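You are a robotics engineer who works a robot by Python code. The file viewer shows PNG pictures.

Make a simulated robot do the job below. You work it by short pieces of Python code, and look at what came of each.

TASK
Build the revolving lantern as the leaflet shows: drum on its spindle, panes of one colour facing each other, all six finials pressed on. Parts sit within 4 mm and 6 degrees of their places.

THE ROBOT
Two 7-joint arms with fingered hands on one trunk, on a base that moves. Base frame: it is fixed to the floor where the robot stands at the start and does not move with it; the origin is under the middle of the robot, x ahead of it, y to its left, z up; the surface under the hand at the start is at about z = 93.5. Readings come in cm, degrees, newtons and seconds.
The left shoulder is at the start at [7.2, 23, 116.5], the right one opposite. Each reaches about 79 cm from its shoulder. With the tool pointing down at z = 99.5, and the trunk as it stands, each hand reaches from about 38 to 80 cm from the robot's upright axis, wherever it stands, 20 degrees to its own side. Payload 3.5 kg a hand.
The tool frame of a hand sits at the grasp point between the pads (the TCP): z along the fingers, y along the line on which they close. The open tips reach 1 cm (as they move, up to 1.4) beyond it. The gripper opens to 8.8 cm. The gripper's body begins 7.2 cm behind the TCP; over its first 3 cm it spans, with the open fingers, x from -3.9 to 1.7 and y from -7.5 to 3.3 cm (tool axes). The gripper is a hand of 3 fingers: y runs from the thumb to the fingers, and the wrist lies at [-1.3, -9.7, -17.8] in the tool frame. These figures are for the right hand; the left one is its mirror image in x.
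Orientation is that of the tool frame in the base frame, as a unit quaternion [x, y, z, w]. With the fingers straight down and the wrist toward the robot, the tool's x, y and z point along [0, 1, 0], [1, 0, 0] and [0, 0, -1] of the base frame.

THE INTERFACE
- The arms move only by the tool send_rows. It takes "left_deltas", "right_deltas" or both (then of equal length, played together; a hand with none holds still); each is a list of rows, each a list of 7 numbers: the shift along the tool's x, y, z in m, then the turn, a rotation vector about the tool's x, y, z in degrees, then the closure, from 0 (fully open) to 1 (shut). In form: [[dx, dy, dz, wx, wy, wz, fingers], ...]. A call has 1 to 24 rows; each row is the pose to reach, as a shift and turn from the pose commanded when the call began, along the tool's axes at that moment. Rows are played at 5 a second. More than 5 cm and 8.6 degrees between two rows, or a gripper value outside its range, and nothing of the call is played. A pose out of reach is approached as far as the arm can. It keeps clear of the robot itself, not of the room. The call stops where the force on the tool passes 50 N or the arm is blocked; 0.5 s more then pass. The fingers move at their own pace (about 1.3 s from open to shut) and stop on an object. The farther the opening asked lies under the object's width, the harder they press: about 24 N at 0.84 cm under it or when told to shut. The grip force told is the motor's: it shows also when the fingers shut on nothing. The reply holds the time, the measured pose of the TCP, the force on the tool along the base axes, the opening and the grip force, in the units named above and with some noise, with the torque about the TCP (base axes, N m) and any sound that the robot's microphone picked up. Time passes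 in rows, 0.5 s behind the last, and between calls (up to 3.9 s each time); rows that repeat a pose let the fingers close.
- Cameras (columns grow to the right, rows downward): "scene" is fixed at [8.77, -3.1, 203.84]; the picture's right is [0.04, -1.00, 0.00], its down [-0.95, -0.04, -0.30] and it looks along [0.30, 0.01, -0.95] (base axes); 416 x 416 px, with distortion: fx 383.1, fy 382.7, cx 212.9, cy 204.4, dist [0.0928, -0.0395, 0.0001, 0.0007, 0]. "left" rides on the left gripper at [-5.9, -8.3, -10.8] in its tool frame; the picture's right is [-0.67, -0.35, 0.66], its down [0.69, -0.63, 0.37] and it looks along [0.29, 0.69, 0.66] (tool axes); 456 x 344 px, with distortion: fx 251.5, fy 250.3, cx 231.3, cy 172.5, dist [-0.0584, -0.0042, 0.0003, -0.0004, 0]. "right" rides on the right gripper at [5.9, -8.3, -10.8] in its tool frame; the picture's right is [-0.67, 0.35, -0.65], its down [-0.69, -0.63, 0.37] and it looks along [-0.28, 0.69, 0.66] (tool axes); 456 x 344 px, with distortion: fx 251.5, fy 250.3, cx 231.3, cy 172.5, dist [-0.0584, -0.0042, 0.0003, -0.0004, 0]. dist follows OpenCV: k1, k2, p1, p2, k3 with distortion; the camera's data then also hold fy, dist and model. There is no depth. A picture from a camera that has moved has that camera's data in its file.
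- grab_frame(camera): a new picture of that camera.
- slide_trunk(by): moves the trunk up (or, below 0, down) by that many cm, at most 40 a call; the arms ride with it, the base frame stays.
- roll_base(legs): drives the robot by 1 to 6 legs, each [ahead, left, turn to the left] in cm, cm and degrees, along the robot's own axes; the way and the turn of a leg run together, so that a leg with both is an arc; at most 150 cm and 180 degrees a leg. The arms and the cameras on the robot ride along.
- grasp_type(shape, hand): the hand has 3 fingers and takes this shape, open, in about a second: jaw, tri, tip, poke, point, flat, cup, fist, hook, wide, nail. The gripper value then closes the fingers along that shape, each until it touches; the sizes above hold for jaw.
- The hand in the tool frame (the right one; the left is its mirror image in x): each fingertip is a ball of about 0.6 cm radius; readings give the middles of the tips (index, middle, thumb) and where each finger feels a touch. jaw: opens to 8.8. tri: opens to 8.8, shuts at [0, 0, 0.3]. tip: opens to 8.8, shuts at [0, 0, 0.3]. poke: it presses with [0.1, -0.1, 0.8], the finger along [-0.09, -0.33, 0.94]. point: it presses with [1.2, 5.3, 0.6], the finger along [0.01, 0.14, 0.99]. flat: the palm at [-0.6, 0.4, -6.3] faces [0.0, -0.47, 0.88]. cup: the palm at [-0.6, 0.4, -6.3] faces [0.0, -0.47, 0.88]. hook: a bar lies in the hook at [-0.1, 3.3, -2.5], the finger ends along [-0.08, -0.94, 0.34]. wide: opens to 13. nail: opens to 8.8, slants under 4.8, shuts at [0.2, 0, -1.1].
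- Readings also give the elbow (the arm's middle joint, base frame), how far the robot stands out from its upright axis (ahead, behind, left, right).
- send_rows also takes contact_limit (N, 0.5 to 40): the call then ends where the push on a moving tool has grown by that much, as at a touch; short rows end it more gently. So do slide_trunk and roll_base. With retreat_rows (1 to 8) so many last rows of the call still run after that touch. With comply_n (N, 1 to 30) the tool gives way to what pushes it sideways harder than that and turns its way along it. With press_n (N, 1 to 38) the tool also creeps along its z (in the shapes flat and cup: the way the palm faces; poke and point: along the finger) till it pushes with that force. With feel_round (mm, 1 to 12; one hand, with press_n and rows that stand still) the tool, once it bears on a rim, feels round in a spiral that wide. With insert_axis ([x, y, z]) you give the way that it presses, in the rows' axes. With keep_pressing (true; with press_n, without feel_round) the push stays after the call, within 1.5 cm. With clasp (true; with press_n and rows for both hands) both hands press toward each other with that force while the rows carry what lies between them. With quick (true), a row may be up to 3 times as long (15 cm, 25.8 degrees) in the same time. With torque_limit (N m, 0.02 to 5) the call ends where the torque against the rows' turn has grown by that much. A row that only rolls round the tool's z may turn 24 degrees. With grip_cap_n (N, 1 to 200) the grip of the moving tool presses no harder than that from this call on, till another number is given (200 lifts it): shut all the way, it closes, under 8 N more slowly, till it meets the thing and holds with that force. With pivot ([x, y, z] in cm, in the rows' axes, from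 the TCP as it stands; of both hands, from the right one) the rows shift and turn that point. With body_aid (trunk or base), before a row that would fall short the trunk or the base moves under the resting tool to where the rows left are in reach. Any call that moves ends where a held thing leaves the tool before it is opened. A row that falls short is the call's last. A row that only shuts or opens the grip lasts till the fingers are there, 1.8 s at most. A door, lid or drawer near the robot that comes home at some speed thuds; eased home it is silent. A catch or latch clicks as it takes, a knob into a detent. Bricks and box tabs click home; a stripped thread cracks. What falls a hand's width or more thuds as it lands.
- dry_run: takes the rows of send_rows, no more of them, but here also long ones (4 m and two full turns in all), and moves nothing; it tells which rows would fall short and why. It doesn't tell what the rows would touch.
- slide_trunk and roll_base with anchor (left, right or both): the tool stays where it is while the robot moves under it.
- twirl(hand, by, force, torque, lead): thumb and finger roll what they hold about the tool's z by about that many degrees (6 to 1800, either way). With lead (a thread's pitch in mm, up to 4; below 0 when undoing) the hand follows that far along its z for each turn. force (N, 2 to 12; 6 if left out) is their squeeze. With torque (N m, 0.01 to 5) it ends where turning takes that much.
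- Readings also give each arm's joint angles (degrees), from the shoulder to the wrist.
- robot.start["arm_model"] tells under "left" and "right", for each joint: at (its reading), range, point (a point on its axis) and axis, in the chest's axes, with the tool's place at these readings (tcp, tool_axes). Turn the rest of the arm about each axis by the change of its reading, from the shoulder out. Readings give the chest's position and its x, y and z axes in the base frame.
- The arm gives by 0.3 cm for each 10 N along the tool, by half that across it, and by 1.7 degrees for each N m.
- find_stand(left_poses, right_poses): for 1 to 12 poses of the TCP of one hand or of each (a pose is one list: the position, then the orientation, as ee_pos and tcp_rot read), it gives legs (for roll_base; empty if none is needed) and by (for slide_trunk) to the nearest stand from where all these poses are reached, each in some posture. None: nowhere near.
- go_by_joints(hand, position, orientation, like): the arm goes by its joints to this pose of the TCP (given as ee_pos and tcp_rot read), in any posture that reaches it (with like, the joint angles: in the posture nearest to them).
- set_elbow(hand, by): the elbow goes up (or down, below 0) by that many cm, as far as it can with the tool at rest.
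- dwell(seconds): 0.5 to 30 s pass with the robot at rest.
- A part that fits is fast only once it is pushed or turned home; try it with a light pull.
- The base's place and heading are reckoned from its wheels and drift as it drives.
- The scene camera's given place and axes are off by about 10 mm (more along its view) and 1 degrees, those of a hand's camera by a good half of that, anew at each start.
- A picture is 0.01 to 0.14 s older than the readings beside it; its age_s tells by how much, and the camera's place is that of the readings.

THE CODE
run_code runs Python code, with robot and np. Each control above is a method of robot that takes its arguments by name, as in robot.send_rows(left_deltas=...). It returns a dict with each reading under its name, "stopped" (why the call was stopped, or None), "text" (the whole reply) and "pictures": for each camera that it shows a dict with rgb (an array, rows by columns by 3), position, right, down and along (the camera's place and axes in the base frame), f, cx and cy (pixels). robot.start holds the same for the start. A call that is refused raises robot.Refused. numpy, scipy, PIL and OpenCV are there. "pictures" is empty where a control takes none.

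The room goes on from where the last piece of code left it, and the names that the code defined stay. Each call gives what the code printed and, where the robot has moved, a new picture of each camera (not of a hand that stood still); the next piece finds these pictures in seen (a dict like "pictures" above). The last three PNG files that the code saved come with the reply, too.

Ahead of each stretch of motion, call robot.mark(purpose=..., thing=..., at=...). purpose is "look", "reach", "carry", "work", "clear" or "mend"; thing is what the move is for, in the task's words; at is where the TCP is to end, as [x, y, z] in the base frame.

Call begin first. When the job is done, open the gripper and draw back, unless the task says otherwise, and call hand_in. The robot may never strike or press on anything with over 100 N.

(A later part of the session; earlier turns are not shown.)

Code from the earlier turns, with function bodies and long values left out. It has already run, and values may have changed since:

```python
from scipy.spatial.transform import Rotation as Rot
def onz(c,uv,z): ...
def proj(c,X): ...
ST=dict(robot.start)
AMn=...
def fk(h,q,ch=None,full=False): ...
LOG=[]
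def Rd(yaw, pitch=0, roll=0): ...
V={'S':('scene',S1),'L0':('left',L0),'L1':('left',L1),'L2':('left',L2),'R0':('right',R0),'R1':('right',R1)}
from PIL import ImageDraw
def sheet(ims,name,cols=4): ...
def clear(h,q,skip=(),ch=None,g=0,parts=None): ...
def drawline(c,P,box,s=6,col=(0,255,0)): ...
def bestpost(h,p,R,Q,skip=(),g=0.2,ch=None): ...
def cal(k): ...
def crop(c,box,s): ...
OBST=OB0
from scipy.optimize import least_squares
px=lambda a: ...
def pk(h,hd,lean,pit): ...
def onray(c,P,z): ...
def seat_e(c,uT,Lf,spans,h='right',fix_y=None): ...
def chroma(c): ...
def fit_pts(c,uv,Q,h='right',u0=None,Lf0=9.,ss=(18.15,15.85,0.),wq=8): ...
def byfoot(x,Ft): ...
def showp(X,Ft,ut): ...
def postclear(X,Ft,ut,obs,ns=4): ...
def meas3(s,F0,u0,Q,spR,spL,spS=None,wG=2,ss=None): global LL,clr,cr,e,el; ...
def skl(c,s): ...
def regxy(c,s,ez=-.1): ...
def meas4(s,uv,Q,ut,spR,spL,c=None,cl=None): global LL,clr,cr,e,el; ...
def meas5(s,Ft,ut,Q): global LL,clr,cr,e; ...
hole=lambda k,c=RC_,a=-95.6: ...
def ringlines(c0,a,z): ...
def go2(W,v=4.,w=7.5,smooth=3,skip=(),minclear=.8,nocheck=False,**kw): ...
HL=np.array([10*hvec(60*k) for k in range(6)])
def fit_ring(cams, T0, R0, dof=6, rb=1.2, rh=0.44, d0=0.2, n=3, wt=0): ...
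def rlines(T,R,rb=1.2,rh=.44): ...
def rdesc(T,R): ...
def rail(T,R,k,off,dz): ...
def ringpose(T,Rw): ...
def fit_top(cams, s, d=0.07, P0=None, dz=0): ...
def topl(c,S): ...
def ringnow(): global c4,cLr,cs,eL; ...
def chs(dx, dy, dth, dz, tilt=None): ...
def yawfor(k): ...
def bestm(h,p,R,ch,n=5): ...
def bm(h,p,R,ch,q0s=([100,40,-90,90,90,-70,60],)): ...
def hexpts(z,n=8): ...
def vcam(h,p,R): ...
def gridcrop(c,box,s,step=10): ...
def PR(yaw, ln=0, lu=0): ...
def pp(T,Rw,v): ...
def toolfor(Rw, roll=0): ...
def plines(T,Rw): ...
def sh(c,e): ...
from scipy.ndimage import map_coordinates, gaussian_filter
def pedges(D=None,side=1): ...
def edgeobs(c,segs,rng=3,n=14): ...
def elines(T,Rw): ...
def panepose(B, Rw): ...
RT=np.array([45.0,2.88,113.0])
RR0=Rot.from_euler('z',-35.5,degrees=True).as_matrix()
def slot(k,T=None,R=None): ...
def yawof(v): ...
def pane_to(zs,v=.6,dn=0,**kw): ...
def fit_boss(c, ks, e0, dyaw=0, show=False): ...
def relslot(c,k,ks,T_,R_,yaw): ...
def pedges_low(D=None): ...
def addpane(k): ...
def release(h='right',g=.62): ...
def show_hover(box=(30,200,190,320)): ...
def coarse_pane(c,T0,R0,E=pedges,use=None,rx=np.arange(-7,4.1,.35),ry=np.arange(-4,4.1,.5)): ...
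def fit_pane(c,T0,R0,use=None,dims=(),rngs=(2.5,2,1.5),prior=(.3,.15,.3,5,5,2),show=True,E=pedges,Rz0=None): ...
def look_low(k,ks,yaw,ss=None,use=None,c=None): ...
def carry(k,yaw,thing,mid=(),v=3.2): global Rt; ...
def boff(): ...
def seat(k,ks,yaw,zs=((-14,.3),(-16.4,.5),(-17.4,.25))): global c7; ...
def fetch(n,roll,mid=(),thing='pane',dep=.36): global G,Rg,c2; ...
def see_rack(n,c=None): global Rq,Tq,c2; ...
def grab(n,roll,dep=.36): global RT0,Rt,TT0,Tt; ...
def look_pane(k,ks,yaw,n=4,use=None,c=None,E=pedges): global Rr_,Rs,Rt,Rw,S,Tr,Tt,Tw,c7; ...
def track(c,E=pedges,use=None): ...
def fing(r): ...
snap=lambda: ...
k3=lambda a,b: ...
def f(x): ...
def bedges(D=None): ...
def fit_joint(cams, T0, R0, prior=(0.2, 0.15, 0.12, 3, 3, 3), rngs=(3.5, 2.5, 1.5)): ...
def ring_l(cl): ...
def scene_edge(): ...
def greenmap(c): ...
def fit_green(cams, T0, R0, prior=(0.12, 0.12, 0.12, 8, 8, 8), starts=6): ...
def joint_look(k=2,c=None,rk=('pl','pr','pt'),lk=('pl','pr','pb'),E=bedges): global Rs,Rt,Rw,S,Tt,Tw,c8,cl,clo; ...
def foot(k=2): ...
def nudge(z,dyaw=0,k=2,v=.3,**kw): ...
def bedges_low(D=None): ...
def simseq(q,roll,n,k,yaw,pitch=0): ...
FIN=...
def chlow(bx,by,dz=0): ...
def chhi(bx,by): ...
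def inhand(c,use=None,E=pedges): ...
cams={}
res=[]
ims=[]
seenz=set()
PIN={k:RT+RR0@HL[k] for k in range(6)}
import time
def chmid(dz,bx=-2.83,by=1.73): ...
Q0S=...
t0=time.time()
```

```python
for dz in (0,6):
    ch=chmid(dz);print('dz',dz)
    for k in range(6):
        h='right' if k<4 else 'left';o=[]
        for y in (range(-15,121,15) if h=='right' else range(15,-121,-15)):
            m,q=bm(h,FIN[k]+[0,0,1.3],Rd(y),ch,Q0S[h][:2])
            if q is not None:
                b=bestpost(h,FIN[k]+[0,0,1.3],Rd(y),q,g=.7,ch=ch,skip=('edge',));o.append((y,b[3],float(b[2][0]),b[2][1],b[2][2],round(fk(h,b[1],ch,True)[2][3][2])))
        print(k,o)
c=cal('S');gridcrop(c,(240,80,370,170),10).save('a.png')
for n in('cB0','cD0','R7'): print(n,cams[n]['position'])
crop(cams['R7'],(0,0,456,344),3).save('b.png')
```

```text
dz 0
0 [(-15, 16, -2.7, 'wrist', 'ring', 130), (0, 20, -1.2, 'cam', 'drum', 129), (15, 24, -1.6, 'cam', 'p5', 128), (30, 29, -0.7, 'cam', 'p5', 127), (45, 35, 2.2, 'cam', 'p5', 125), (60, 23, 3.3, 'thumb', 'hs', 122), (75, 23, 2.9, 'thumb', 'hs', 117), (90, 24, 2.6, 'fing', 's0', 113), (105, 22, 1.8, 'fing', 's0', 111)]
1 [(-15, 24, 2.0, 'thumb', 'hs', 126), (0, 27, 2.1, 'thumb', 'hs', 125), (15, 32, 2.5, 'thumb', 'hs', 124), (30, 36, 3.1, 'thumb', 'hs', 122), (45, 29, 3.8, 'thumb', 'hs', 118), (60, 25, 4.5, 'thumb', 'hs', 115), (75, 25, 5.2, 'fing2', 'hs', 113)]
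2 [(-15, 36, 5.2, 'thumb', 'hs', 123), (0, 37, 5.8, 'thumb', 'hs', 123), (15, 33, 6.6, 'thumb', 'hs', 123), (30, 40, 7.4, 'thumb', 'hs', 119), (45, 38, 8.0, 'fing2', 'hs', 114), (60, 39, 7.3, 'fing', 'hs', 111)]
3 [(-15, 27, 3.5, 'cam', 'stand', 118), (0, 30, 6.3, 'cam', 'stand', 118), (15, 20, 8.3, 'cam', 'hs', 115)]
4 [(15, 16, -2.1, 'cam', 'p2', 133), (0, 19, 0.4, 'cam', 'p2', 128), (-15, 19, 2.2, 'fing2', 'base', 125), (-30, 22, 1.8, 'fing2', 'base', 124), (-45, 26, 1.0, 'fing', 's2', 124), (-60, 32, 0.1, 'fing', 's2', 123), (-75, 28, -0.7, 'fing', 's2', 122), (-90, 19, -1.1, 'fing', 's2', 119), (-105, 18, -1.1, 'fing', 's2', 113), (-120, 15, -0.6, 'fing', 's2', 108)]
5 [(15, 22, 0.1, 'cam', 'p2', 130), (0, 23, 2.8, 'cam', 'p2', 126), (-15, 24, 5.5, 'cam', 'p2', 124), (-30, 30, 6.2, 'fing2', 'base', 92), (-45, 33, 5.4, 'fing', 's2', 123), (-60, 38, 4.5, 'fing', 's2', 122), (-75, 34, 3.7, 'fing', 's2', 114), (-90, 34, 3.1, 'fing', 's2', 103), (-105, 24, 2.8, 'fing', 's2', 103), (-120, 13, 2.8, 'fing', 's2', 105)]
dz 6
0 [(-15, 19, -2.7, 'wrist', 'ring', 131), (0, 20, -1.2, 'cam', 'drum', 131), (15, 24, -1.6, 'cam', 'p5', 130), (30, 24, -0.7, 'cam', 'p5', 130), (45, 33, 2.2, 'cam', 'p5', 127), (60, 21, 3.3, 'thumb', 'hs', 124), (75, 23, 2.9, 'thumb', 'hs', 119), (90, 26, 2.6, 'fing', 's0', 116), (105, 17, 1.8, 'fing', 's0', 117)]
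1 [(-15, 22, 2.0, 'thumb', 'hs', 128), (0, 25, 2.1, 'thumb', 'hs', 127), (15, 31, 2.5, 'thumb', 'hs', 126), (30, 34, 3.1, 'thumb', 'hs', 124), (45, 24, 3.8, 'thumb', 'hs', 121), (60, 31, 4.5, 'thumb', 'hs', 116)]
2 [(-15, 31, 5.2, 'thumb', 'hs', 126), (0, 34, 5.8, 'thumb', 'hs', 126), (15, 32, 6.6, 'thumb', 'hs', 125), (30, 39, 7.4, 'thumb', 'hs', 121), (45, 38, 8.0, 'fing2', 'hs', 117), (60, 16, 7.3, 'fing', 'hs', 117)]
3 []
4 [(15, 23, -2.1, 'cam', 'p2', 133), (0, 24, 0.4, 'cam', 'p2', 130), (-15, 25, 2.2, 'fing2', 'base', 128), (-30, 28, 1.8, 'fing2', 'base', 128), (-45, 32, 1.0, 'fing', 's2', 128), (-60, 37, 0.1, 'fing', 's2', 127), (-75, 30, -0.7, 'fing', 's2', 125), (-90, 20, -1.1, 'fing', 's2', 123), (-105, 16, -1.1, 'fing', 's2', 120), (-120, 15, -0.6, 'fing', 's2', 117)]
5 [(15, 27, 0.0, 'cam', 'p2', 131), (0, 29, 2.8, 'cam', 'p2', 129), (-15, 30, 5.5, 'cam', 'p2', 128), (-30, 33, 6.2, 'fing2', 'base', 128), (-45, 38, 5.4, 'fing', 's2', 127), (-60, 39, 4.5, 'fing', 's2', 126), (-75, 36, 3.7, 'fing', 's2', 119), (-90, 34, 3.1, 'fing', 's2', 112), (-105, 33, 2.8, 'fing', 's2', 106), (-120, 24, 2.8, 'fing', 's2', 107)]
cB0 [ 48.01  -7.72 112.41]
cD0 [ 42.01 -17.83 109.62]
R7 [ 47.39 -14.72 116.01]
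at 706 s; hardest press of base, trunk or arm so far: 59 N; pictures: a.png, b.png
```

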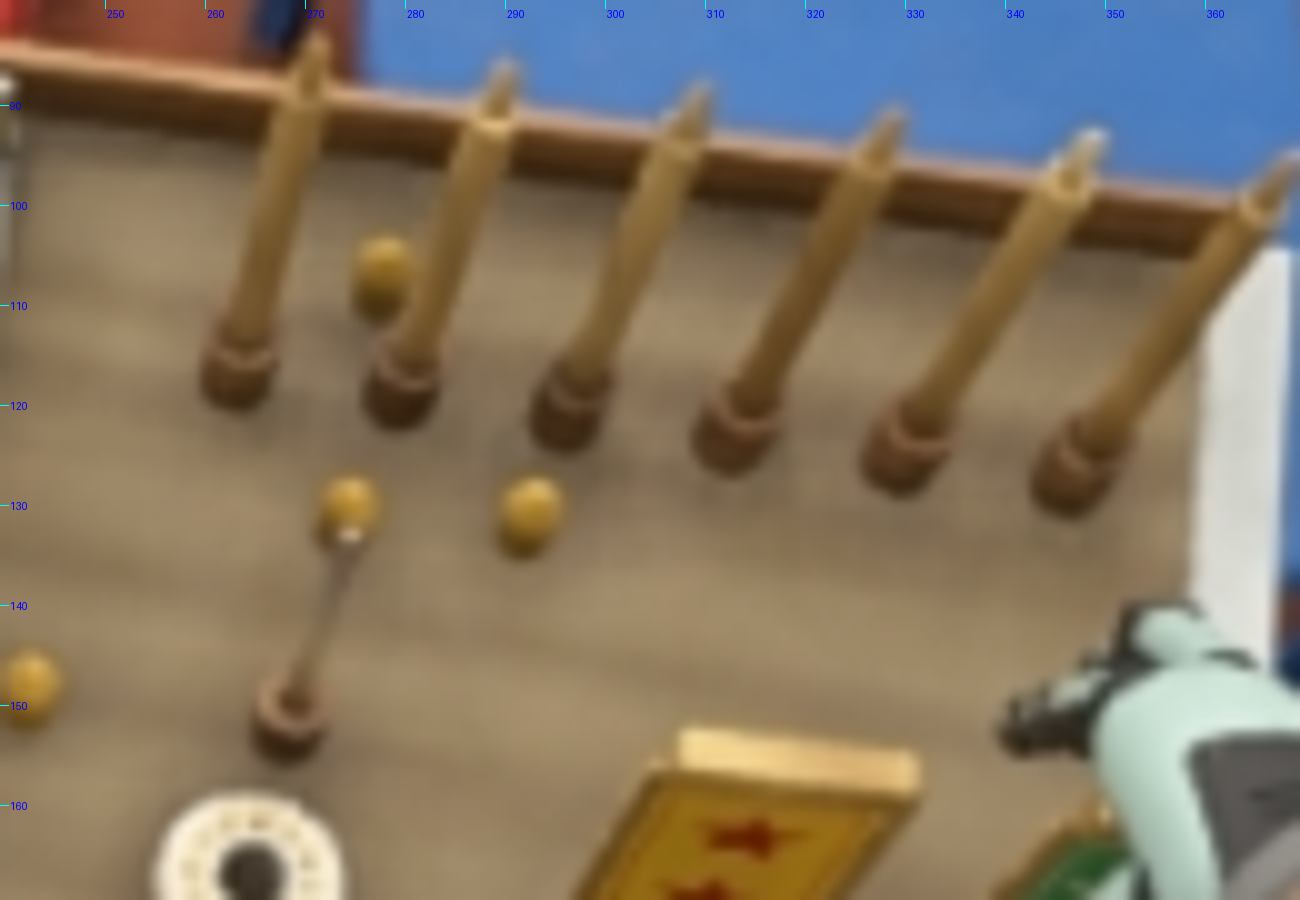

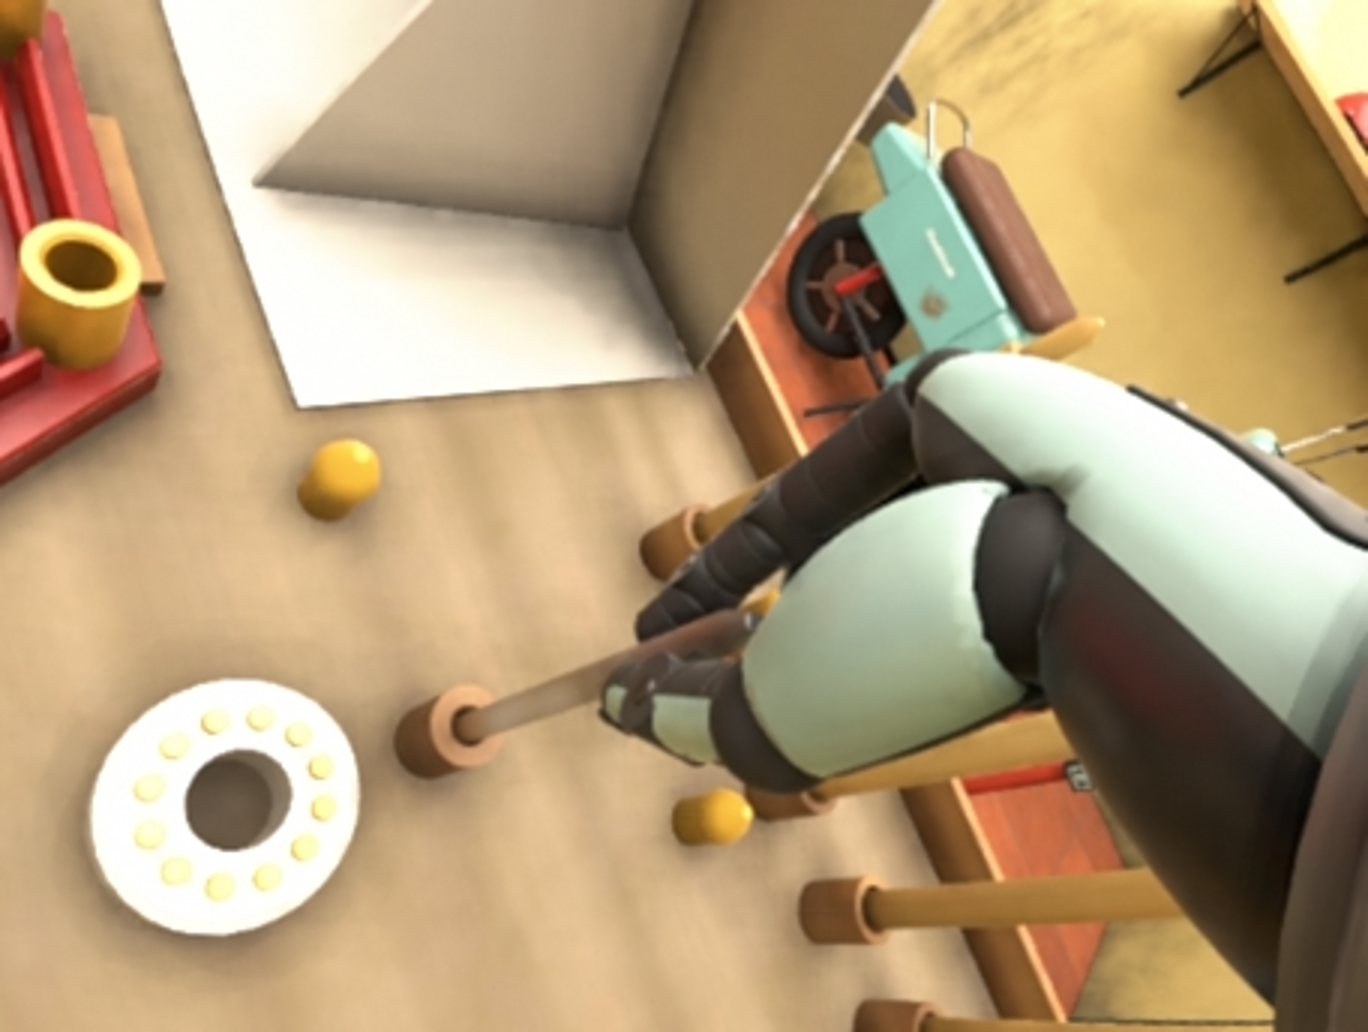

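```python
c=cal('S')
uv=[(263.4,114.6),(279.7,116.4),(296.8,118.5),(313.4,120.4),(330.4,122.5),(347.8,124.6)]
CUP=onz(c,uv,96.95);print(CUP)
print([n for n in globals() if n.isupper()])
th=np.linspace(0,2*np.pi,16,endpoint=False)
for i,C in enumerate(CUP): OBST['c%d'%i]=np.array([[C[0]+1.15*np.cos(t),C[1]+1.15*np.sin(t),z] for t in th for z in(95,96,97)])
def finobs(k,P): OBST['f%d'%k]=np.array([[P[0]+r*np.cos(t),P[1]+r*np.sin(t),P[2]+z] for t in th[::2] for r,z in((.8,.5),(.9,1.7),(.1,3.1))])
for k in FIN: finobs(k,FIN[k])
ch=chmid(0)
for k in range(6):
    h='right' if k<4 else 'left';o=[]
    for y in (range(-40,101,10) if h=='right' else range(10,-101,-10)):
        m,q=bm(h,FIN[k]+[0,0,1.3],Rd(y),ch,Q0S[h][:2])
        if q is not None:
            b=bestpost(h,FIN[k]+[0,0,1.3],Rd(y),q,g=.7,ch=ch,skip=('edge','f%d'%k));o.append((y,b[3],float(b[2][0]),b[2][1],b[2][2]))
    print(k,o)
drawline(cams['R7'],[np.array([[C[0]+1.15*np.cos(t),C[1]+1.15*np.sin(t),96.95] for t in np.r_[th,0]]) for C in CUP[:5]],(180,140,400,344),5).save('a.png')
```

```text
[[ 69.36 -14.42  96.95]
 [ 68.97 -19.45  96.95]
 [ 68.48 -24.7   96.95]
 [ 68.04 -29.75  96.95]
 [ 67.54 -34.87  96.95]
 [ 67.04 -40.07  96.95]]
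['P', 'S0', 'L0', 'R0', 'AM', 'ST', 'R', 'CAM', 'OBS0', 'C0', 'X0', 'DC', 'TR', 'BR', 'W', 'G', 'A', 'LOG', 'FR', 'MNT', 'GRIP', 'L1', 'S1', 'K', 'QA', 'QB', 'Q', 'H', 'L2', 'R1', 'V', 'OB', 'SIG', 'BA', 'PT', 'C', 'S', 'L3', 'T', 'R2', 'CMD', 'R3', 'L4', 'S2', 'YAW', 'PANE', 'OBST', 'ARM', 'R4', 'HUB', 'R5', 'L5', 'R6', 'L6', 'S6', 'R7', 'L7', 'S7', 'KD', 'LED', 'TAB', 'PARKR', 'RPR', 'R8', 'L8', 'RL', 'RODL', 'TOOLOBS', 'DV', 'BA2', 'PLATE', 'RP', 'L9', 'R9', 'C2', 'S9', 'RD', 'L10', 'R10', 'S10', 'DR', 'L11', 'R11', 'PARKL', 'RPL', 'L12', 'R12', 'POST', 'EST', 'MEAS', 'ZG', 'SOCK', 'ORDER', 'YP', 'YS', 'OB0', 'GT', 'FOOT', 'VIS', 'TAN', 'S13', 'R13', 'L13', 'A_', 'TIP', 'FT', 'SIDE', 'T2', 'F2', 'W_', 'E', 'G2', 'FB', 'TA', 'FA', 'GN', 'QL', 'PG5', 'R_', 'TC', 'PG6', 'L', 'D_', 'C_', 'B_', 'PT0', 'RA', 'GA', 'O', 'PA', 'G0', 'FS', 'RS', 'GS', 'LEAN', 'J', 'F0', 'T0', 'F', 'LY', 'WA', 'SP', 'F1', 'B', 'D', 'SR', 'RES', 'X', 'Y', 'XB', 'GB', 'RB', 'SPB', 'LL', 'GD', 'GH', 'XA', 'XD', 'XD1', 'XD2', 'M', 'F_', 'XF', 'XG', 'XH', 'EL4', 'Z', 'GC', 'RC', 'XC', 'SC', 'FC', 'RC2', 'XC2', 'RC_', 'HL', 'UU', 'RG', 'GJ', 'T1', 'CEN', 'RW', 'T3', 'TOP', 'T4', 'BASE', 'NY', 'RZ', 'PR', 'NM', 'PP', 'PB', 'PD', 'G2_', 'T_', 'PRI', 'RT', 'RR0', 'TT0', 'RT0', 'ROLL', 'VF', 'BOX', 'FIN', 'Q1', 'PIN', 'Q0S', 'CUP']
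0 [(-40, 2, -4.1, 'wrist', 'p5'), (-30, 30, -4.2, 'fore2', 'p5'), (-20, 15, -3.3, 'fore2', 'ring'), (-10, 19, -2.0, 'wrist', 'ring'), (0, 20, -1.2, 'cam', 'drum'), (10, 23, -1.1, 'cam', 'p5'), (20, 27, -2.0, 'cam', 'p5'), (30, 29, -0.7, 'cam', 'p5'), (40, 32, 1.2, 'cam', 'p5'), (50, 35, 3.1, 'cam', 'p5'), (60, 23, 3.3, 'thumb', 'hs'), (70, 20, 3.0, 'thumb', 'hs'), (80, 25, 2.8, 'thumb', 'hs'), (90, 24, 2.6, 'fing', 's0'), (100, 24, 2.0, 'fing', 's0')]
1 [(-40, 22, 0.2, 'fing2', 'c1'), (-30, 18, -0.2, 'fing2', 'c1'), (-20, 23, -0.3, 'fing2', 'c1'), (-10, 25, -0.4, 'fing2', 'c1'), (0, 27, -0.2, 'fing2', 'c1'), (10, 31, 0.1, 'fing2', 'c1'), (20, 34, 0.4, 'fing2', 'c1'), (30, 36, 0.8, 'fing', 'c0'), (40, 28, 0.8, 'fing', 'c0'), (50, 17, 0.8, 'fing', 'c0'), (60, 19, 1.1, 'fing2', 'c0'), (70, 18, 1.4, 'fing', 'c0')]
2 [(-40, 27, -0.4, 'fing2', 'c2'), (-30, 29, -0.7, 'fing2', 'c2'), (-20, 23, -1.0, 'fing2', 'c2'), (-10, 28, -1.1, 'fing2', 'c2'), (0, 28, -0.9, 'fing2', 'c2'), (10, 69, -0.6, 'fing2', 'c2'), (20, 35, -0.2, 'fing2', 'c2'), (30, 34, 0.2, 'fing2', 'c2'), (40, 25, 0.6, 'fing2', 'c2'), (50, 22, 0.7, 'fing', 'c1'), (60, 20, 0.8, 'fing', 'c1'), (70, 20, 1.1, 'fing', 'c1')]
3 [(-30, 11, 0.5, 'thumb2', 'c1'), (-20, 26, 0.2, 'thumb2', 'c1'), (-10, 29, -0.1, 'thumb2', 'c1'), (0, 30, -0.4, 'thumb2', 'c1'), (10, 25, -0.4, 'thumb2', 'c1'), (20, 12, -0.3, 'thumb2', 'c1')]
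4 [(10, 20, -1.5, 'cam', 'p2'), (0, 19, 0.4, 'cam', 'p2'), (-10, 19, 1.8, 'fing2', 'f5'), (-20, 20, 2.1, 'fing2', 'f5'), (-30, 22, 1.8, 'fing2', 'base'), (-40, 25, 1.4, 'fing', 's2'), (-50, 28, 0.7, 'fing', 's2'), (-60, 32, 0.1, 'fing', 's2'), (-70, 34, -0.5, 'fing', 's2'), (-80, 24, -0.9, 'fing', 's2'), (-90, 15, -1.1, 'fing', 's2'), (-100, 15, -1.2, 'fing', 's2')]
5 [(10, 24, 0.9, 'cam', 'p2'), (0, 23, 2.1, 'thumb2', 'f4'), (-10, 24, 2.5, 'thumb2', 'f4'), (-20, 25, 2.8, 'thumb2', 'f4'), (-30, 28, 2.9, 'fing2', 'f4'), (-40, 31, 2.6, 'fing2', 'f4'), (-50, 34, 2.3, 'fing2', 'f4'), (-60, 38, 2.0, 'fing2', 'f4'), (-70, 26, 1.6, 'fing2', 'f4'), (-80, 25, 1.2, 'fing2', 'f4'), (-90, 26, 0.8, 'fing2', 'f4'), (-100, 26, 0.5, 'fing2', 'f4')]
at 706 s; hardest press of base, trunk or arm so far: 59 N; pictures: a.png
```

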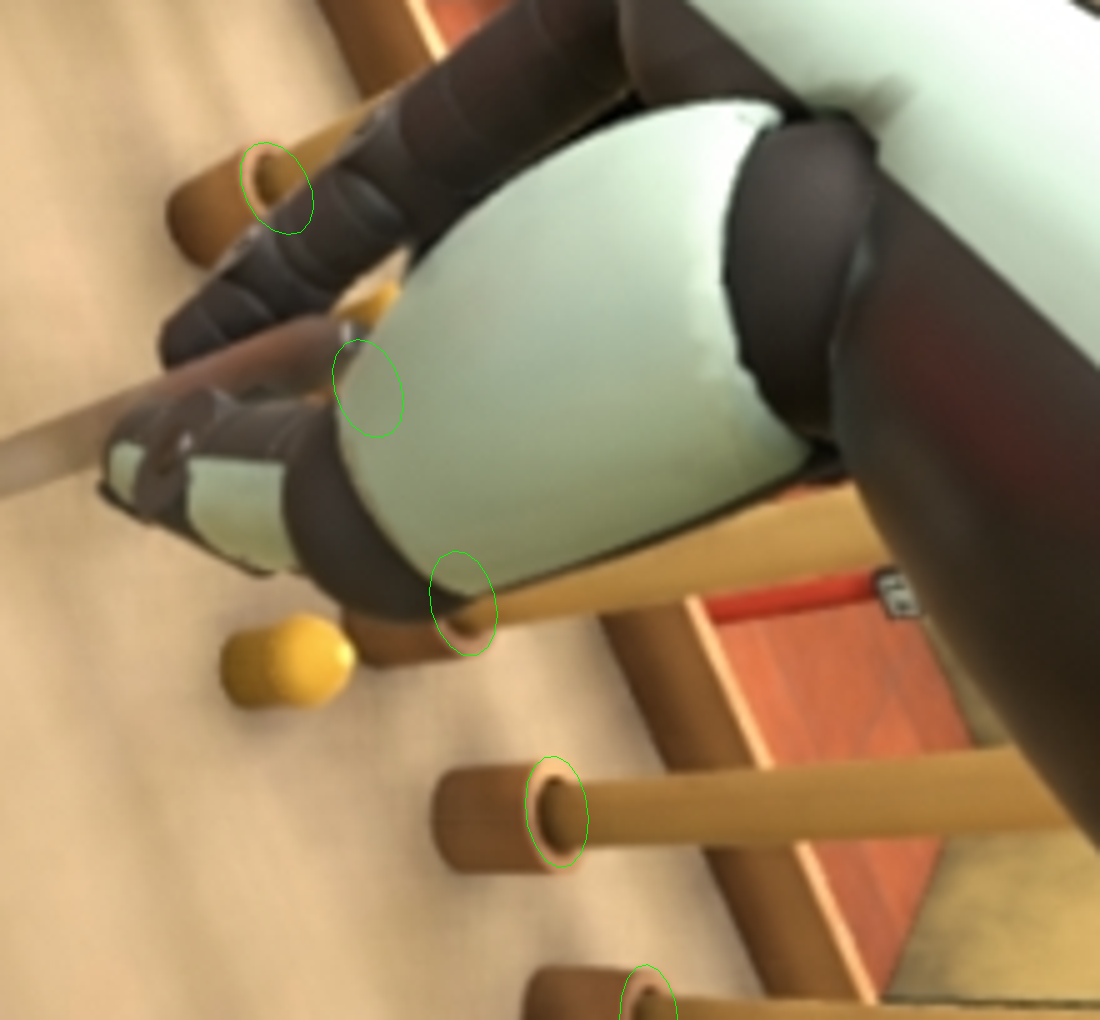

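```python
print([k for k in LOG[-1] if k!='text'])
n=0
for l in LOG:
    if l['time']>260: break
    for h in('right','left'):
        if l.get(h+'_grip_force',0) and l[h+'_grip_force']>1.5:
            print(l['time'],h[0],l.get(h+'_shape'),np.round(l[h+'_ee_pos'],1) if h+'_ee_pos' in l else '',l[h+'_opening'],l[h+'_grip_force'],np.round(l.get(h+'_fingertips'),1).tolist(),None if l.get(h+'_touch') is None else [None if t is None else np.round(t,1).tolist() for t in l.get(h+'_touch')]);n+=1
    if n>95: break
```

```text
ening', 'left_grip_force', 'left_shape', 'left_fingertips', 'left_joint angles', 'left_elbow', 'right_ee_pos', 'right_tcp_rot', 'right_force', 'right_ft_torque', 'right_opening', 'right_grip_force', 'right_shape', 'right_fingertips', 'right_joint angles', 'right_elbow', "right joints allow a turn about the tool's z of", 'trunk travel left (down, up)', 'robot x, y, heading', 'stands out', 'chest position', 'chest axes', 'hardest press of base, trunk or arm so far', 'stops so far']
22.4 r jaw [ 57.6 -16.3 104.3] 0.18 23.3 [[0.5, -0.3, 0.1], [-1.0, 0.8, 0.3], [0.0, -0.2, 0.1]] [[0.0, 0.5, -0.9], [-0.7, 0.6, 0.5], [-0.0, -0.1, 0.0]]
25.5 r jaw [ 44.9   3.1 110.6] 0.0 23.9 [[0.4, -0.8, -0.1], [-0.8, 0.3, 0.1], [-0.1, 0.3, -0.2]] None
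46.0 r tip [ 57.5 -16.6 105.4] 0.58 3.5 [[0.2, 0.7, 0.3], [-0.7, -0.3, -4.5], [-0.0, -1.0, 0.2]] [[0.0, 0.3, 0.3], None, [0.0, -0.5, 0.2]]
49.5 r tip [ 44.8   2.6 111.1] 0.58 3.9 [[0.0, 0.8, 0.3], [-0.7, -0.2, -4.6], [0.2, -0.9, 0.1]] [[-0.0, 0.4, 0.4], None, [0.0, -0.4, 0.2]]
50.6 r tip [ 45.2   2.9 110.1] 0.57 3.8 [[0.1, 0.7, 0.3], [-0.7, -0.2, -4.6], [0.1, -0.9, 0.2]] [[0.1, 0.3, 0.3], None, [0.0, -0.5, 0.1]]
53.2 r tip [ 45.2   2.9 106.7] 0.65 5.2 [[0.1, 0.7, 0.3], [-0.7, -0.2, -4.6], [0.1, -0.9, 0.2]] [[0.1, 0.3, 0.3], [-0.2, 0.2, -2.8], [0.0, -0.4, 0.2]]
55.0 r tip [ 45.    3.  106.3] 0.65 7.6 [[0.0, 0.6, 0.3], [-0.8, -0.2, -5.0], [0.1, -0.9, 0.2]] [[0.1, 0.3, 0.2], [-0.2, 0.1, -3.1], [0.0, -0.4, 0.2]]
57.0 r tip [ 45.2   2.9 107. ] 0.62 7.6 [[0.0, 0.6, 0.3], [-0.7, -0.2, -4.9], [0.1, -0.9, 0.2]] [[0.1, 0.3, 0.3], [-0.2, 0.1, -3.0], [-0.0, -0.5, 0.2]]
59.5 r tip [ 45.    2.9 105.1] 0.64 8.0 [[0.1, 0.7, 0.3], [-0.6, -0.2, -5.1], [0.1, -0.9, 0.2]] [[0.2, 0.3, 0.3], [-0.4, 0.0, -3.3], [0.0, -0.5, 0.3]]
73.8 l jaw [ 52.  -15.6  95.9] 4.91 12.2 [[-0.5, 3.1, 0.3], [0.9, 3.2, 0.3], [0.0, -3.1, 0.2]] [[-0.5, 2.8, 0.3], [0.8, 2.8, 0.4], [0.1, -2.7, 0.2]]
77.3 l jaw [ 44.8   2.8 112.6] 4.87 12.1 [[-0.5, 3.1, 0.3], [0.9, 3.2, 0.3], [0.0, -3.1, 0.2]] [[-0.5, 2.8, 0.3], [1.0, 2.8, 0.4], [0.1, -2.6, 0.2]]
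82.3 l jaw [ 45.1   2.4 100.9] 4.87 12.2 [[-0.5, 3.1, 0.3], [0.9, 3.2, 0.3], [0.0, -3.1, 0.2]] [[-0.4, 2.7, 0.3], [0.8, 2.8, 0.4], [0.0, -2.7, 0.2]]
84.9 l jaw [44.9  2.8 98.3] 4.85 12.2 [[-0.5, 3.1, 0.3], [0.9, 3.2, 0.3], [0.0, -3.1, 0.2]] [[-0.5, 2.6, 0.3], [0.9, 2.8, 0.4], [0.1, -2.7, 0.2]]
86.6 l jaw [44.8  2.7 97.4] 4.94 11.9 [[-0.4, 3.1, 0.4], [0.9, 3.2, 0.3], [0.0, -3.1, 0.3]] [[-0.3, 2.7, 0.3], [0.8, 2.8, 0.3], [0.0, -2.7, 0.2]]
97.4 l jaw [ 70.3  42.6 104.7] 1.29 11.8 [[-0.7, 1.3, 0.3], [1.0, 0.9, 0.1], [0.1, -1.0, 0.1]] [[-0.4, 0.9, 0.4], [0.5, 0.5, 0.1], [-0.1, -0.6, 0.2]]
103.3 l jaw [ 45.4   3.  121. ] 1.17 12.1 [[-0.5, 1.2, 0.3], [1.0, 0.9, 0.1], [-0.0, -0.9, 0.2]] [[-0.4, 0.9, 0.3], [0.5, 0.5, 0.1], [-0.1, -0.5, 0.1]]
106.8 l jaw [ 44.8   3.3 113.5] 1.24 12.3 [[-0.5, 1.2, 0.3], [1.0, 0.9, 0.1], [-0.1, -1.2, 0.2]] [[-0.4, 1.0, 0.3], [0.5, 0.4, 0.1], [-0.1, -0.7, 0.2]]
110.4 l jaw [ 45.2   3.2 109.9] 1.03 12.4 [[-0.4, 1.1, 0.3], [0.9, 0.7, 0.2], [-0.1, -1.2, 0.2]] [[-0.4, 0.8, 0.3], [0.5, 0.3, 0.2], [-0.1, -0.7, 0.2]]
111.5 l jaw [ 45.1   3.2 109.9] 1.03 12.0 [[-0.4, 1.1, 0.3], [0.9, 0.7, 0.1], [-0.1, -1.2, 0.2]] [[-0.4, 0.8, 0.3], [0.5, 0.4, 0.1], [-0.0, -0.8, 0.2]]
123.3 r tip [ 69.9 -14.6 109.1] 1.12 10.1 [[0.1, 1.0, 0.3], [-0.7, -0.3, -4.4], [0.1, -1.1, 0.2]] [[0.1, 0.7, 0.3], None, [-0.0, -0.7, 0.2]]
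127.6 r tip [ 46.   13.  114.3] 1.13 10.1 [[0.0, 1.0, 0.3], [-0.7, -0.1, -4.9], [0.1, -1.1, 0.2]] [[0.2, 0.6, 0.3], None, [0.0, -0.7, 0.1]]
128.7 r tip [ 46.1  12.9 113.8] 1.13 10.2 [[0.0, 1.0, 0.3], [-0.7, -0.1, -4.9], [0.1, -1.1, 0.2]] [[0.1, 0.7, 0.3], None, [0.0, -0.7, 0.1]]
131.5 r tip [ 46.   12.8 110.6] 1.11 9.7 [[0.0, 1.0, 0.3], [-0.7, -0.1, -4.9], [0.1, -1.1, 0.2]] [[0.1, 0.8, 0.3], None, [0.1, -0.7, 0.2]]
139.8 r tip [ 69.4 -19.9 109.1] 1.04 9.6 [[0.1, 0.9, 0.3], [-0.7, -0.3, -4.5], [0.0, -1.2, 0.2]] [[0.1, 0.6, 0.3], None, [0.1, -0.8, 0.2]]
143.6 r tip [ 54.    7.2 114.2] 1.04 10.1 [[0.1, 0.9, 0.3], [-0.7, -0.2, -4.9], [0.0, -1.2, 0.2]] [[0.1, 0.5, 0.2], None, [-0.0, -0.8, 0.2]]
146.8 r tip [ 54.3   7.1 110.7] 1.05 9.7 [[0.1, 0.9, 0.3], [-0.7, -0.2, -4.9], [0.0, -1.2, 0.2]] [[0.1, 0.6, 0.3], None, [-0.1, -0.8, 0.2]]
155.2 r tip [ 69. -25. 109.] 1.58 9.9 [[0.1, 1.0, 0.2], [-0.7, -0.2, -5.0], [0.0, -1.1, 0.1]] [[0.1, 0.8, 0.1], None, [-0.0, -0.8, 0.0]]
167.6 r jaw [ 46.7 -14.   95.6] 1.48 10.4 [[0.5, 1.2, 0.4], [-0.9, 1.0, 0.2], [0.0, -0.8, 0.1]] [[0.6, 1.0, 0.4], [-0.7, 0.8, 0.7], [0.1, -0.5, 0.2]]
169.4 r jaw [ 47.5 -13.8 100.8] 1.43 10.5 [[0.6, 1.2, 0.3], [-0.9, 1.0, 0.2], [0.0, -0.8, 0.1]] [[0.5, 0.8, 0.3], None, [0.3, -0.4, 0.2]]
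178.1 r tip [ 45.  -13.5  95.4] 2.15 2.9 [[0.1, 1.3, 0.3], [-0.7, -0.3, -4.4], [-0.0, -1.4, 0.2]] None
181.3 r tip [ 45.  -13.6  95.6] 0.71 2.9 [[0.1, 0.8, 0.4], [-0.7, -0.3, -4.5], [-0.0, -1.4, 0.4]] [[0.2, 0.8, 0.7], None, [0.1, -0.8, 0.3]]
182.8 r tip [ 45.  -13.6  98.1] 0.7 2.8 [[0.2, 0.9, 0.4], [-0.7, -0.3, -4.5], [0.1, -1.3, 0.3]] [[0.2, 0.4, 0.4], None, [0.1, -0.9, 0.3]]
184.8 r tip [ 45.  -13.6  98.1] 0.7 3.4 [[0.2, 0.9, 0.4], [-0.7, -0.3, -4.5], [0.1, -1.3, 0.3]] [[0.1, 0.5, 0.4], None, [0.2, -0.8, 0.3]]
186.7 r tip [ 46.6 -13.2 101.6] 0.0 2.9 [[0.1, 0.2, 0.3], [-0.8, -0.3, -4.0], [-0.0, -0.7, 0.4]] None
194.4 r jaw [ 68.2 -30.1 109.1] 0.57 7.1 [[0.5, 1.0, 0.3], [-0.9, 0.4, 0.4], [0.0, -1.2, 0.3]] [[0.4, 0.7, 0.2], None, [0.1, -0.7, 0.3]]
201.9 r jaw [ 68.3 -29.9 109. ] 0.57 5.9 [[0.5, 0.9, 0.4], [-1.1, 1.1, 0.4], [0.0, -0.9, 0.3]] [[0.2, 0.6, 0.2], [-0.7, 0.7, 0.4], [-0.2, -0.5, 0.3]]
206.6 r jaw [ 52.6  -2.8 114.4] 0.62 3.9 [[0.4, 0.7, 0.2], [-0.9, 1.0, 0.4], [-0.0, -0.9, 0.3]] [None, [-0.8, 0.7, 0.4], [-0.2, -0.6, 0.2]]
208.0 r jaw [ 52.8  -2.2 113.6] 0.0 3.8 [[0.5, 0.5, 0.4], [-0.9, 0.3, 0.3], [0.0, -0.4, 0.3]] None
215.2 r tip [ 67.9 -35.3 109. ] 1.01 6.6 [[-0.0, 0.9, 0.3], [-0.7, -0.4, -4.4], [-0.1, -1.2, 0.2]] [[-0.1, 0.6, 0.3], None, [0.2, -0.7, 0.2]]
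216.3 r tip [ 67.9 -35.4 110.2] 0.96 6.8 [[-0.0, 0.9, 0.3], [-0.7, -0.2, -4.9], [-0.1, -1.2, 0.2]] [[0.0, 0.6, 0.3], None, [0.1, -0.6, 0.2]]
218.7 r tip [ 59.2 -27.4 116.2] 0.0 4.4 [[0.1, 0.5, 0.4], [-0.8, -0.2, -4.0], [0.0, -0.6, 0.2]] None
223.4 r tip [ 67.4 -40.6 108.8] 1.38 4.8 [[0.2, 0.9, 0.3], [-0.9, -0.3, -4.5], [-0.0, -1.3, 0.2]] [[0.0, 0.6, 0.2], None, [-0.1, -0.8, 0.2]]
224.9 r tip [ 67.6 -40.6 108.6] 1.16 5.8 [[0.2, 0.9, 0.3], [-0.8, -0.2, -4.8], [-0.0, -1.3, 0.2]] [[-0.0, 0.5, 0.3], None, [-0.1, -0.8, 0.2]]
226.2 r tip [ 67.3 -40.8 108.7] 1.09 4.6 [[0.2, 0.9, 0.3], [-0.8, -0.2, -4.8], [0.1, -1.3, 0.2]] [[0.0, 0.5, 0.3], None, [0.0, -0.8, 0.2]]
227.7 r tip [ 67.5 -40.6 108.2] 1.01 5.1 [[0.1, 0.7, 0.2], [-0.7, -0.3, -4.6], [0.1, -1.1, 0.2]] [[-0.2, 0.4, 0.2], [-0.4, 0.4, -2.5], [-0.2, -0.7, 0.1]]
234.3 r jaw [ 67.2 -40.4 108.9] 0.63 3.1 [[0.5, 0.7, 0.4], [-0.9, 1.1, 0.4], [0.1, -1.0, 0.2]] [[0.2, 0.5, 0.4], [-0.8, 0.7, 0.5], [0.0, -0.5, 0.2]]
235.4 r jaw [ 67.3 -40.3 108.4] 0.59 2.7 [[0.5, 0.6, 0.3], [-0.9, 1.1, 0.4], [0.0, -0.9, 0.2]] [None, [-0.8, 0.8, 0.4], [-0.3, -0.4, 0.2]]
239.7 r jaw [ 67.4 -40.5 109. ] 0.82 3.1 [[0.5, 1.1, 0.2], [-0.8, 0.9, 0.3], [0.0, -1.1, 0.3]] [[0.3, 0.7, 0.4], None, [0.0, -0.7, 0.3]]
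240.9 r jaw [ 67.4 -40.6 108.6] 0.84 2.9 [[0.5, 1.1, 0.2], [-0.8, 0.9, 0.3], [0.0, -1.0, 0.2]] [[0.4, 0.7, 0.3], [-0.5, 0.6, 0.3], [0.0, -0.6, 0.1]]
244.0 r jaw [ 59.2 -28.2 115.8] 0.0 3.2 [[0.5, 0.5, 0.2], [-1.0, 0.3, 0.4], [-0.0, -0.6, 0.2]] None
254.2 r tip [ 45.2 -13.4  95.6] 1.28 3.1 [[0.1, 1.1, 0.2], [-0.7, -0.3, -4.4], [0.1, -1.2, 0.2]] [[0.2, 0.6, 0.4], None, [0.1, -0.7, 0.4]]
255.4 r tip [ 45.  -13.5  95.4] 1.11 3.1 [[0.1, 1.1, 0.2], [-0.7, -0.4, -4.5], [0.1, -1.2, 0.2]] [[0.2, 0.8, 0.6], None, [-0.0, -0.7, 0.3]]
257.9 r tip [ 45.  -13.3  98.3] 0.92 4.8 [[0.0, 1.1, 0.3], [-0.8, -0.2, -4.7], [0.1, -1.3, 0.4]] [[0.1, 0.7, 0.4], None, [0.2, -0.7, 0.3]]
259.5 r tip [ 44.9 -13.  101. ] 0.75 6.6 [[0.0, 1.1, 0.3], [-0.7, -0.2, -4.9], [0.1, -1.1, 0.3]] [[0.0, 0.6, 0.4], None, [0.1, -0.6, 0.4]]
at 706 s; hardest press of base, trunk or arm so far: 59 N; pictures: none, as the robot has not moved
```

```python
from scipy.spatial import ConvexHull
from scipy.interpolate import PchipInterpolator
FP=dict(rc=.8,hc=1.3,rb=.9,zb=1.75,H=3.15,rm=.58,rt=.2)
def fprof(F=FP):
    zz=[F['hc'],F['zb'],F['zb']+.55*(F['H']-F['zb']),F['H']-.12,F['H']];rr=[F['rc']-.03,F['rb'],F['rm'],F['rt'],.02]
    z=np.r_[np.linspace(zz[0],zz[3],12),F['H']-.04,F['H']];return z,PchipInterpolator(zz,rr)(z)
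TH=np.linspace(0,2*np.pi,48,endpoint=False)
def basis(a):
    a=np.array(a,float)/np.linalg.norm(a);u=np.cross(a,[1,0,0.] if abs(a[0])<.8 else [0,1.,0]);u/=np.linalg.norm(u);return a,u,np.cross(a,u)
def fhulls(c,P,a=(0,0,1.),F=FP):
    a,u,v=basis(a);U=np.outer(np.cos(TH),u)+np.outer(np.sin(TH),v);z,r=fprof(F);out=[]
    for zs,rs_ in(([0,F['hc']+.1],[F['rc']]*2),(z,r)):
        uv=proj(c,np.concatenate([P+zi*a+ri*U for zi,ri in zip(zs,rs_)]));out.append(uv[ConvexHull(uv).vertices])
    return out
def sdist(H,U):
    # signed distance to convex polygon (approx: max over edges)
    d=np.roll(H,-1,0)-H;n=np.c_[d[:,1],-d[:,0]]/np.linalg.norm(d,axis=1)[:,None]
    return ((U[:,None,:]-H[None])*n[None]).sum(2).max(1)
def fsd(c,P,a,U,F=FP): return np.minimum(*[sdist(H,U) for H in fhulls(c,P,a,F)])
def foutline(c,P,a=(0,0,1.),F=FP,step=1.5):
    Hs=fhulls(c,P,a,F);pts=[];nr=[]
    for i,H in enumerate(Hs):
        Hc=np.r_[H,H[:1]];s=np.r_[0,np.cumsum(np.linalg.norm(np.diff(Hc,axis=0),axis=1))];t=np.arange(0,s[-1],step)
        f=lambda t:np.c_[np.interp(t%s[-1],s,Hc[:,0]),np.interp(t%s[-1],s,Hc[:,1])];U=f(t);d=f(t+.7)-f(t-.7);d/=np.linalg.norm(d,axis=1)[:,None]
        ok=sdist(Hs[1-i],U)>.2;pts.append(U[ok]);nr.append(np.c_[d[:,1],-d[:,0]][ok])
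    return np.concatenate(pts),np.concatenate(nr)
def samp(im,U): return np.stack([map_coordinates(im[...,k],U.T[::-1],order=1,mode='nearest') for k in range(3)],1)
def isfin(x): return (x[:,0]>55)&((x[:,0]-x[:,2])/x[:,0].clip(1)>.5)&(x[:,1]/x[:,0].clip(1)>.55)
def ishand(x): return ((x.max(1)<100)&((x[:,0]-x[:,2])<38))|(x[:,1]>x[:,0]-4)&(x.max(1)<235)
def fedges(c,P,a=(0,0,1.),F=FP,rng=2.5,hand=True):
    im=gaussian_filter(c['rgb'].astype(float),(.4,.4,0));U,N=foutline(c,P,a,F);ss=np.arange(-rng,rng+.01,.125);o=[]
    for u,n in zip(U,N):
        g=samp(im,u+np.outer(ss+.6,n))-samp(im,u+np.outer(ss-.6,n));m=np.linalg.norm(g-.55*g.mean(1,keepdims=True),axis=1)
        i=np.argmax(m*np.exp(-(ss/rng)**2*.6));j=max(0,i-4);i=j+np.argmax(m[j:i+5])
        if not(0<i<len(ss)-1) or m[i]<7: continue
        e=u+ss[i]*n;x=samp(im,np.array([e-1.8*n,e+1.8*n]))
        if not isfin(x[:1])[0] or (hand and ishand(x[1:])[0]): continue
        o.append(np.r_[e,min(1,m[i]/20)])
    return np.array(o).reshape(-1,3)
def fshow(c,P,a=(0,0,1.),E=None,w=32,s=10,lines=(),F=FP):
    uv=proj(c,P+1.3*np.array(a))[0];box=(int(uv[0])-w,int(uv[1])-w,int(uv[0])+w,int(uv[1])+w);im=drawline(c,lines,box,s) if len(lines) else crop(c,box,s);d=ImageDraw.Draw(im)
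    for U,col in((foutline(c,P,a,F)[0],(0,255,0)),(E[:,:2] if E is not None else [],(0,0,255))):
        for u in U: x=(u+.5-box[:2])*s-.5;d.ellipse([x[0]-1,x[1]-1,x[0]+1,x[1]+1],fill=col)
    return im
def fit_table(c,P0,F=FP,freez=False):
    P=np.array(P0,float);im=c['rgb'].astype(float)
    # coarse: colour overlap
    uv=proj(c,P+[0,0,1.5])[0];G_=np.mgrid[-30:31:1.5,-30:31:1.5].reshape(2,-1).T+uv;x=samp(im,G_);w=np.where(isfin(x),1.,np.where(ishand(x),0,-1.))
    P=max((P+[a,b,0] for a in np.arange(-.6,.61,.2) for b in np.arange(-.6,.61,.2)),key=lambda X:w[fsd(c,X,(0,0,1.),G_,F)<0].sum())
    for rng in(3,2):
        E=fedges(c,P,F=F,rng=rng);z0=P0[2]
        s=least_squares(lambda x:np.r_[fsd(c,x,(0,0,1.),E[:,:2],F)*E[:,2],(x[2]-z0)*(3 if freez else 300)],P,loss='soft_l1',f_scale=.4,diff_step=1e-4);P=s.x
    return P,E,float(np.sqrt(np.mean(s.fun[:-1]**2)))
vw=[('cC0',0),('cB0',0),('cD2',2),('R6',4),('R7',0),('cD0',2)];FO=[]
for n,k in vw: FO.append(fit_table(cams[n],FIN[k]));print(n,k,FO[-1][0],len(FO[-1][1]),round(FO[-1][2],2))
keys=list(FP)
def res_(x):
    F=dict(zip(keys,x[:7]));o=[(x[:7]-np.array([FP[k] for k in keys]))*2]
    for i,(n,k) in enumerate(vw): E=FO[i][1];X=x[7+3*i:10+3*i];o+=[fsd(cams[n],X,(0,0,1.),E[:,:2],F)*E[:,2],[(X[2]-94.45)*10]]
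    return np.concatenate(o)
s=least_squares(res_,np.r_[[FP[k] for k in keys],np.concatenate([f[0] for f in FO])],loss='soft_l1',f_scale=.4,diff_step=1e-4,max_nfev=25)
F2_=dict(zip(keys,s.x[:7].round(3)));print(F2_,s.x[7:].reshape(-1,3))
sheet([fshow(cams[n],s.x[7+3*i:10+3*i],E=FO[i][1],F=F2_) for i,(n,k) in enumerate(vw)],'a.png',3)
```

```text
cC0 0 [57.84 -8.33 94.45] 66 0.4
cB0 0 [58.01 -8.2  94.45] 62 0.29
cD2 2 [ 64.62 -23.59  94.45] 52 0.37
R6 4 [45.66 18.12 94.45] 55 0.24
R7 0 [57.65 -8.32 94.45] 50 0.27
cD0 2 [ 64.45 -23.4   94.45] 49 0.38
{'rc': np.float64(0.813), 'hc': np.float64(1.281), 'rb': np.float64(0.903), 'zb': np.float64(1.736), 'H': np.float64(3.151), 'rm': np.float64(0.612), 'rt': np.float64(0.124)} [[ 57.81  -8.33  94.47]
 [ 58.    -8.2   94.47]
 [ 64.58 -23.58  94.47]
 [ 45.67  18.13  94.44]
 [ 57.66  -8.32  94.44]
 [ 64.48 -23.41  94.43]]
at 706 s; hardest press of base, trunk or arm so far: 59 N; pictures: a.png
```

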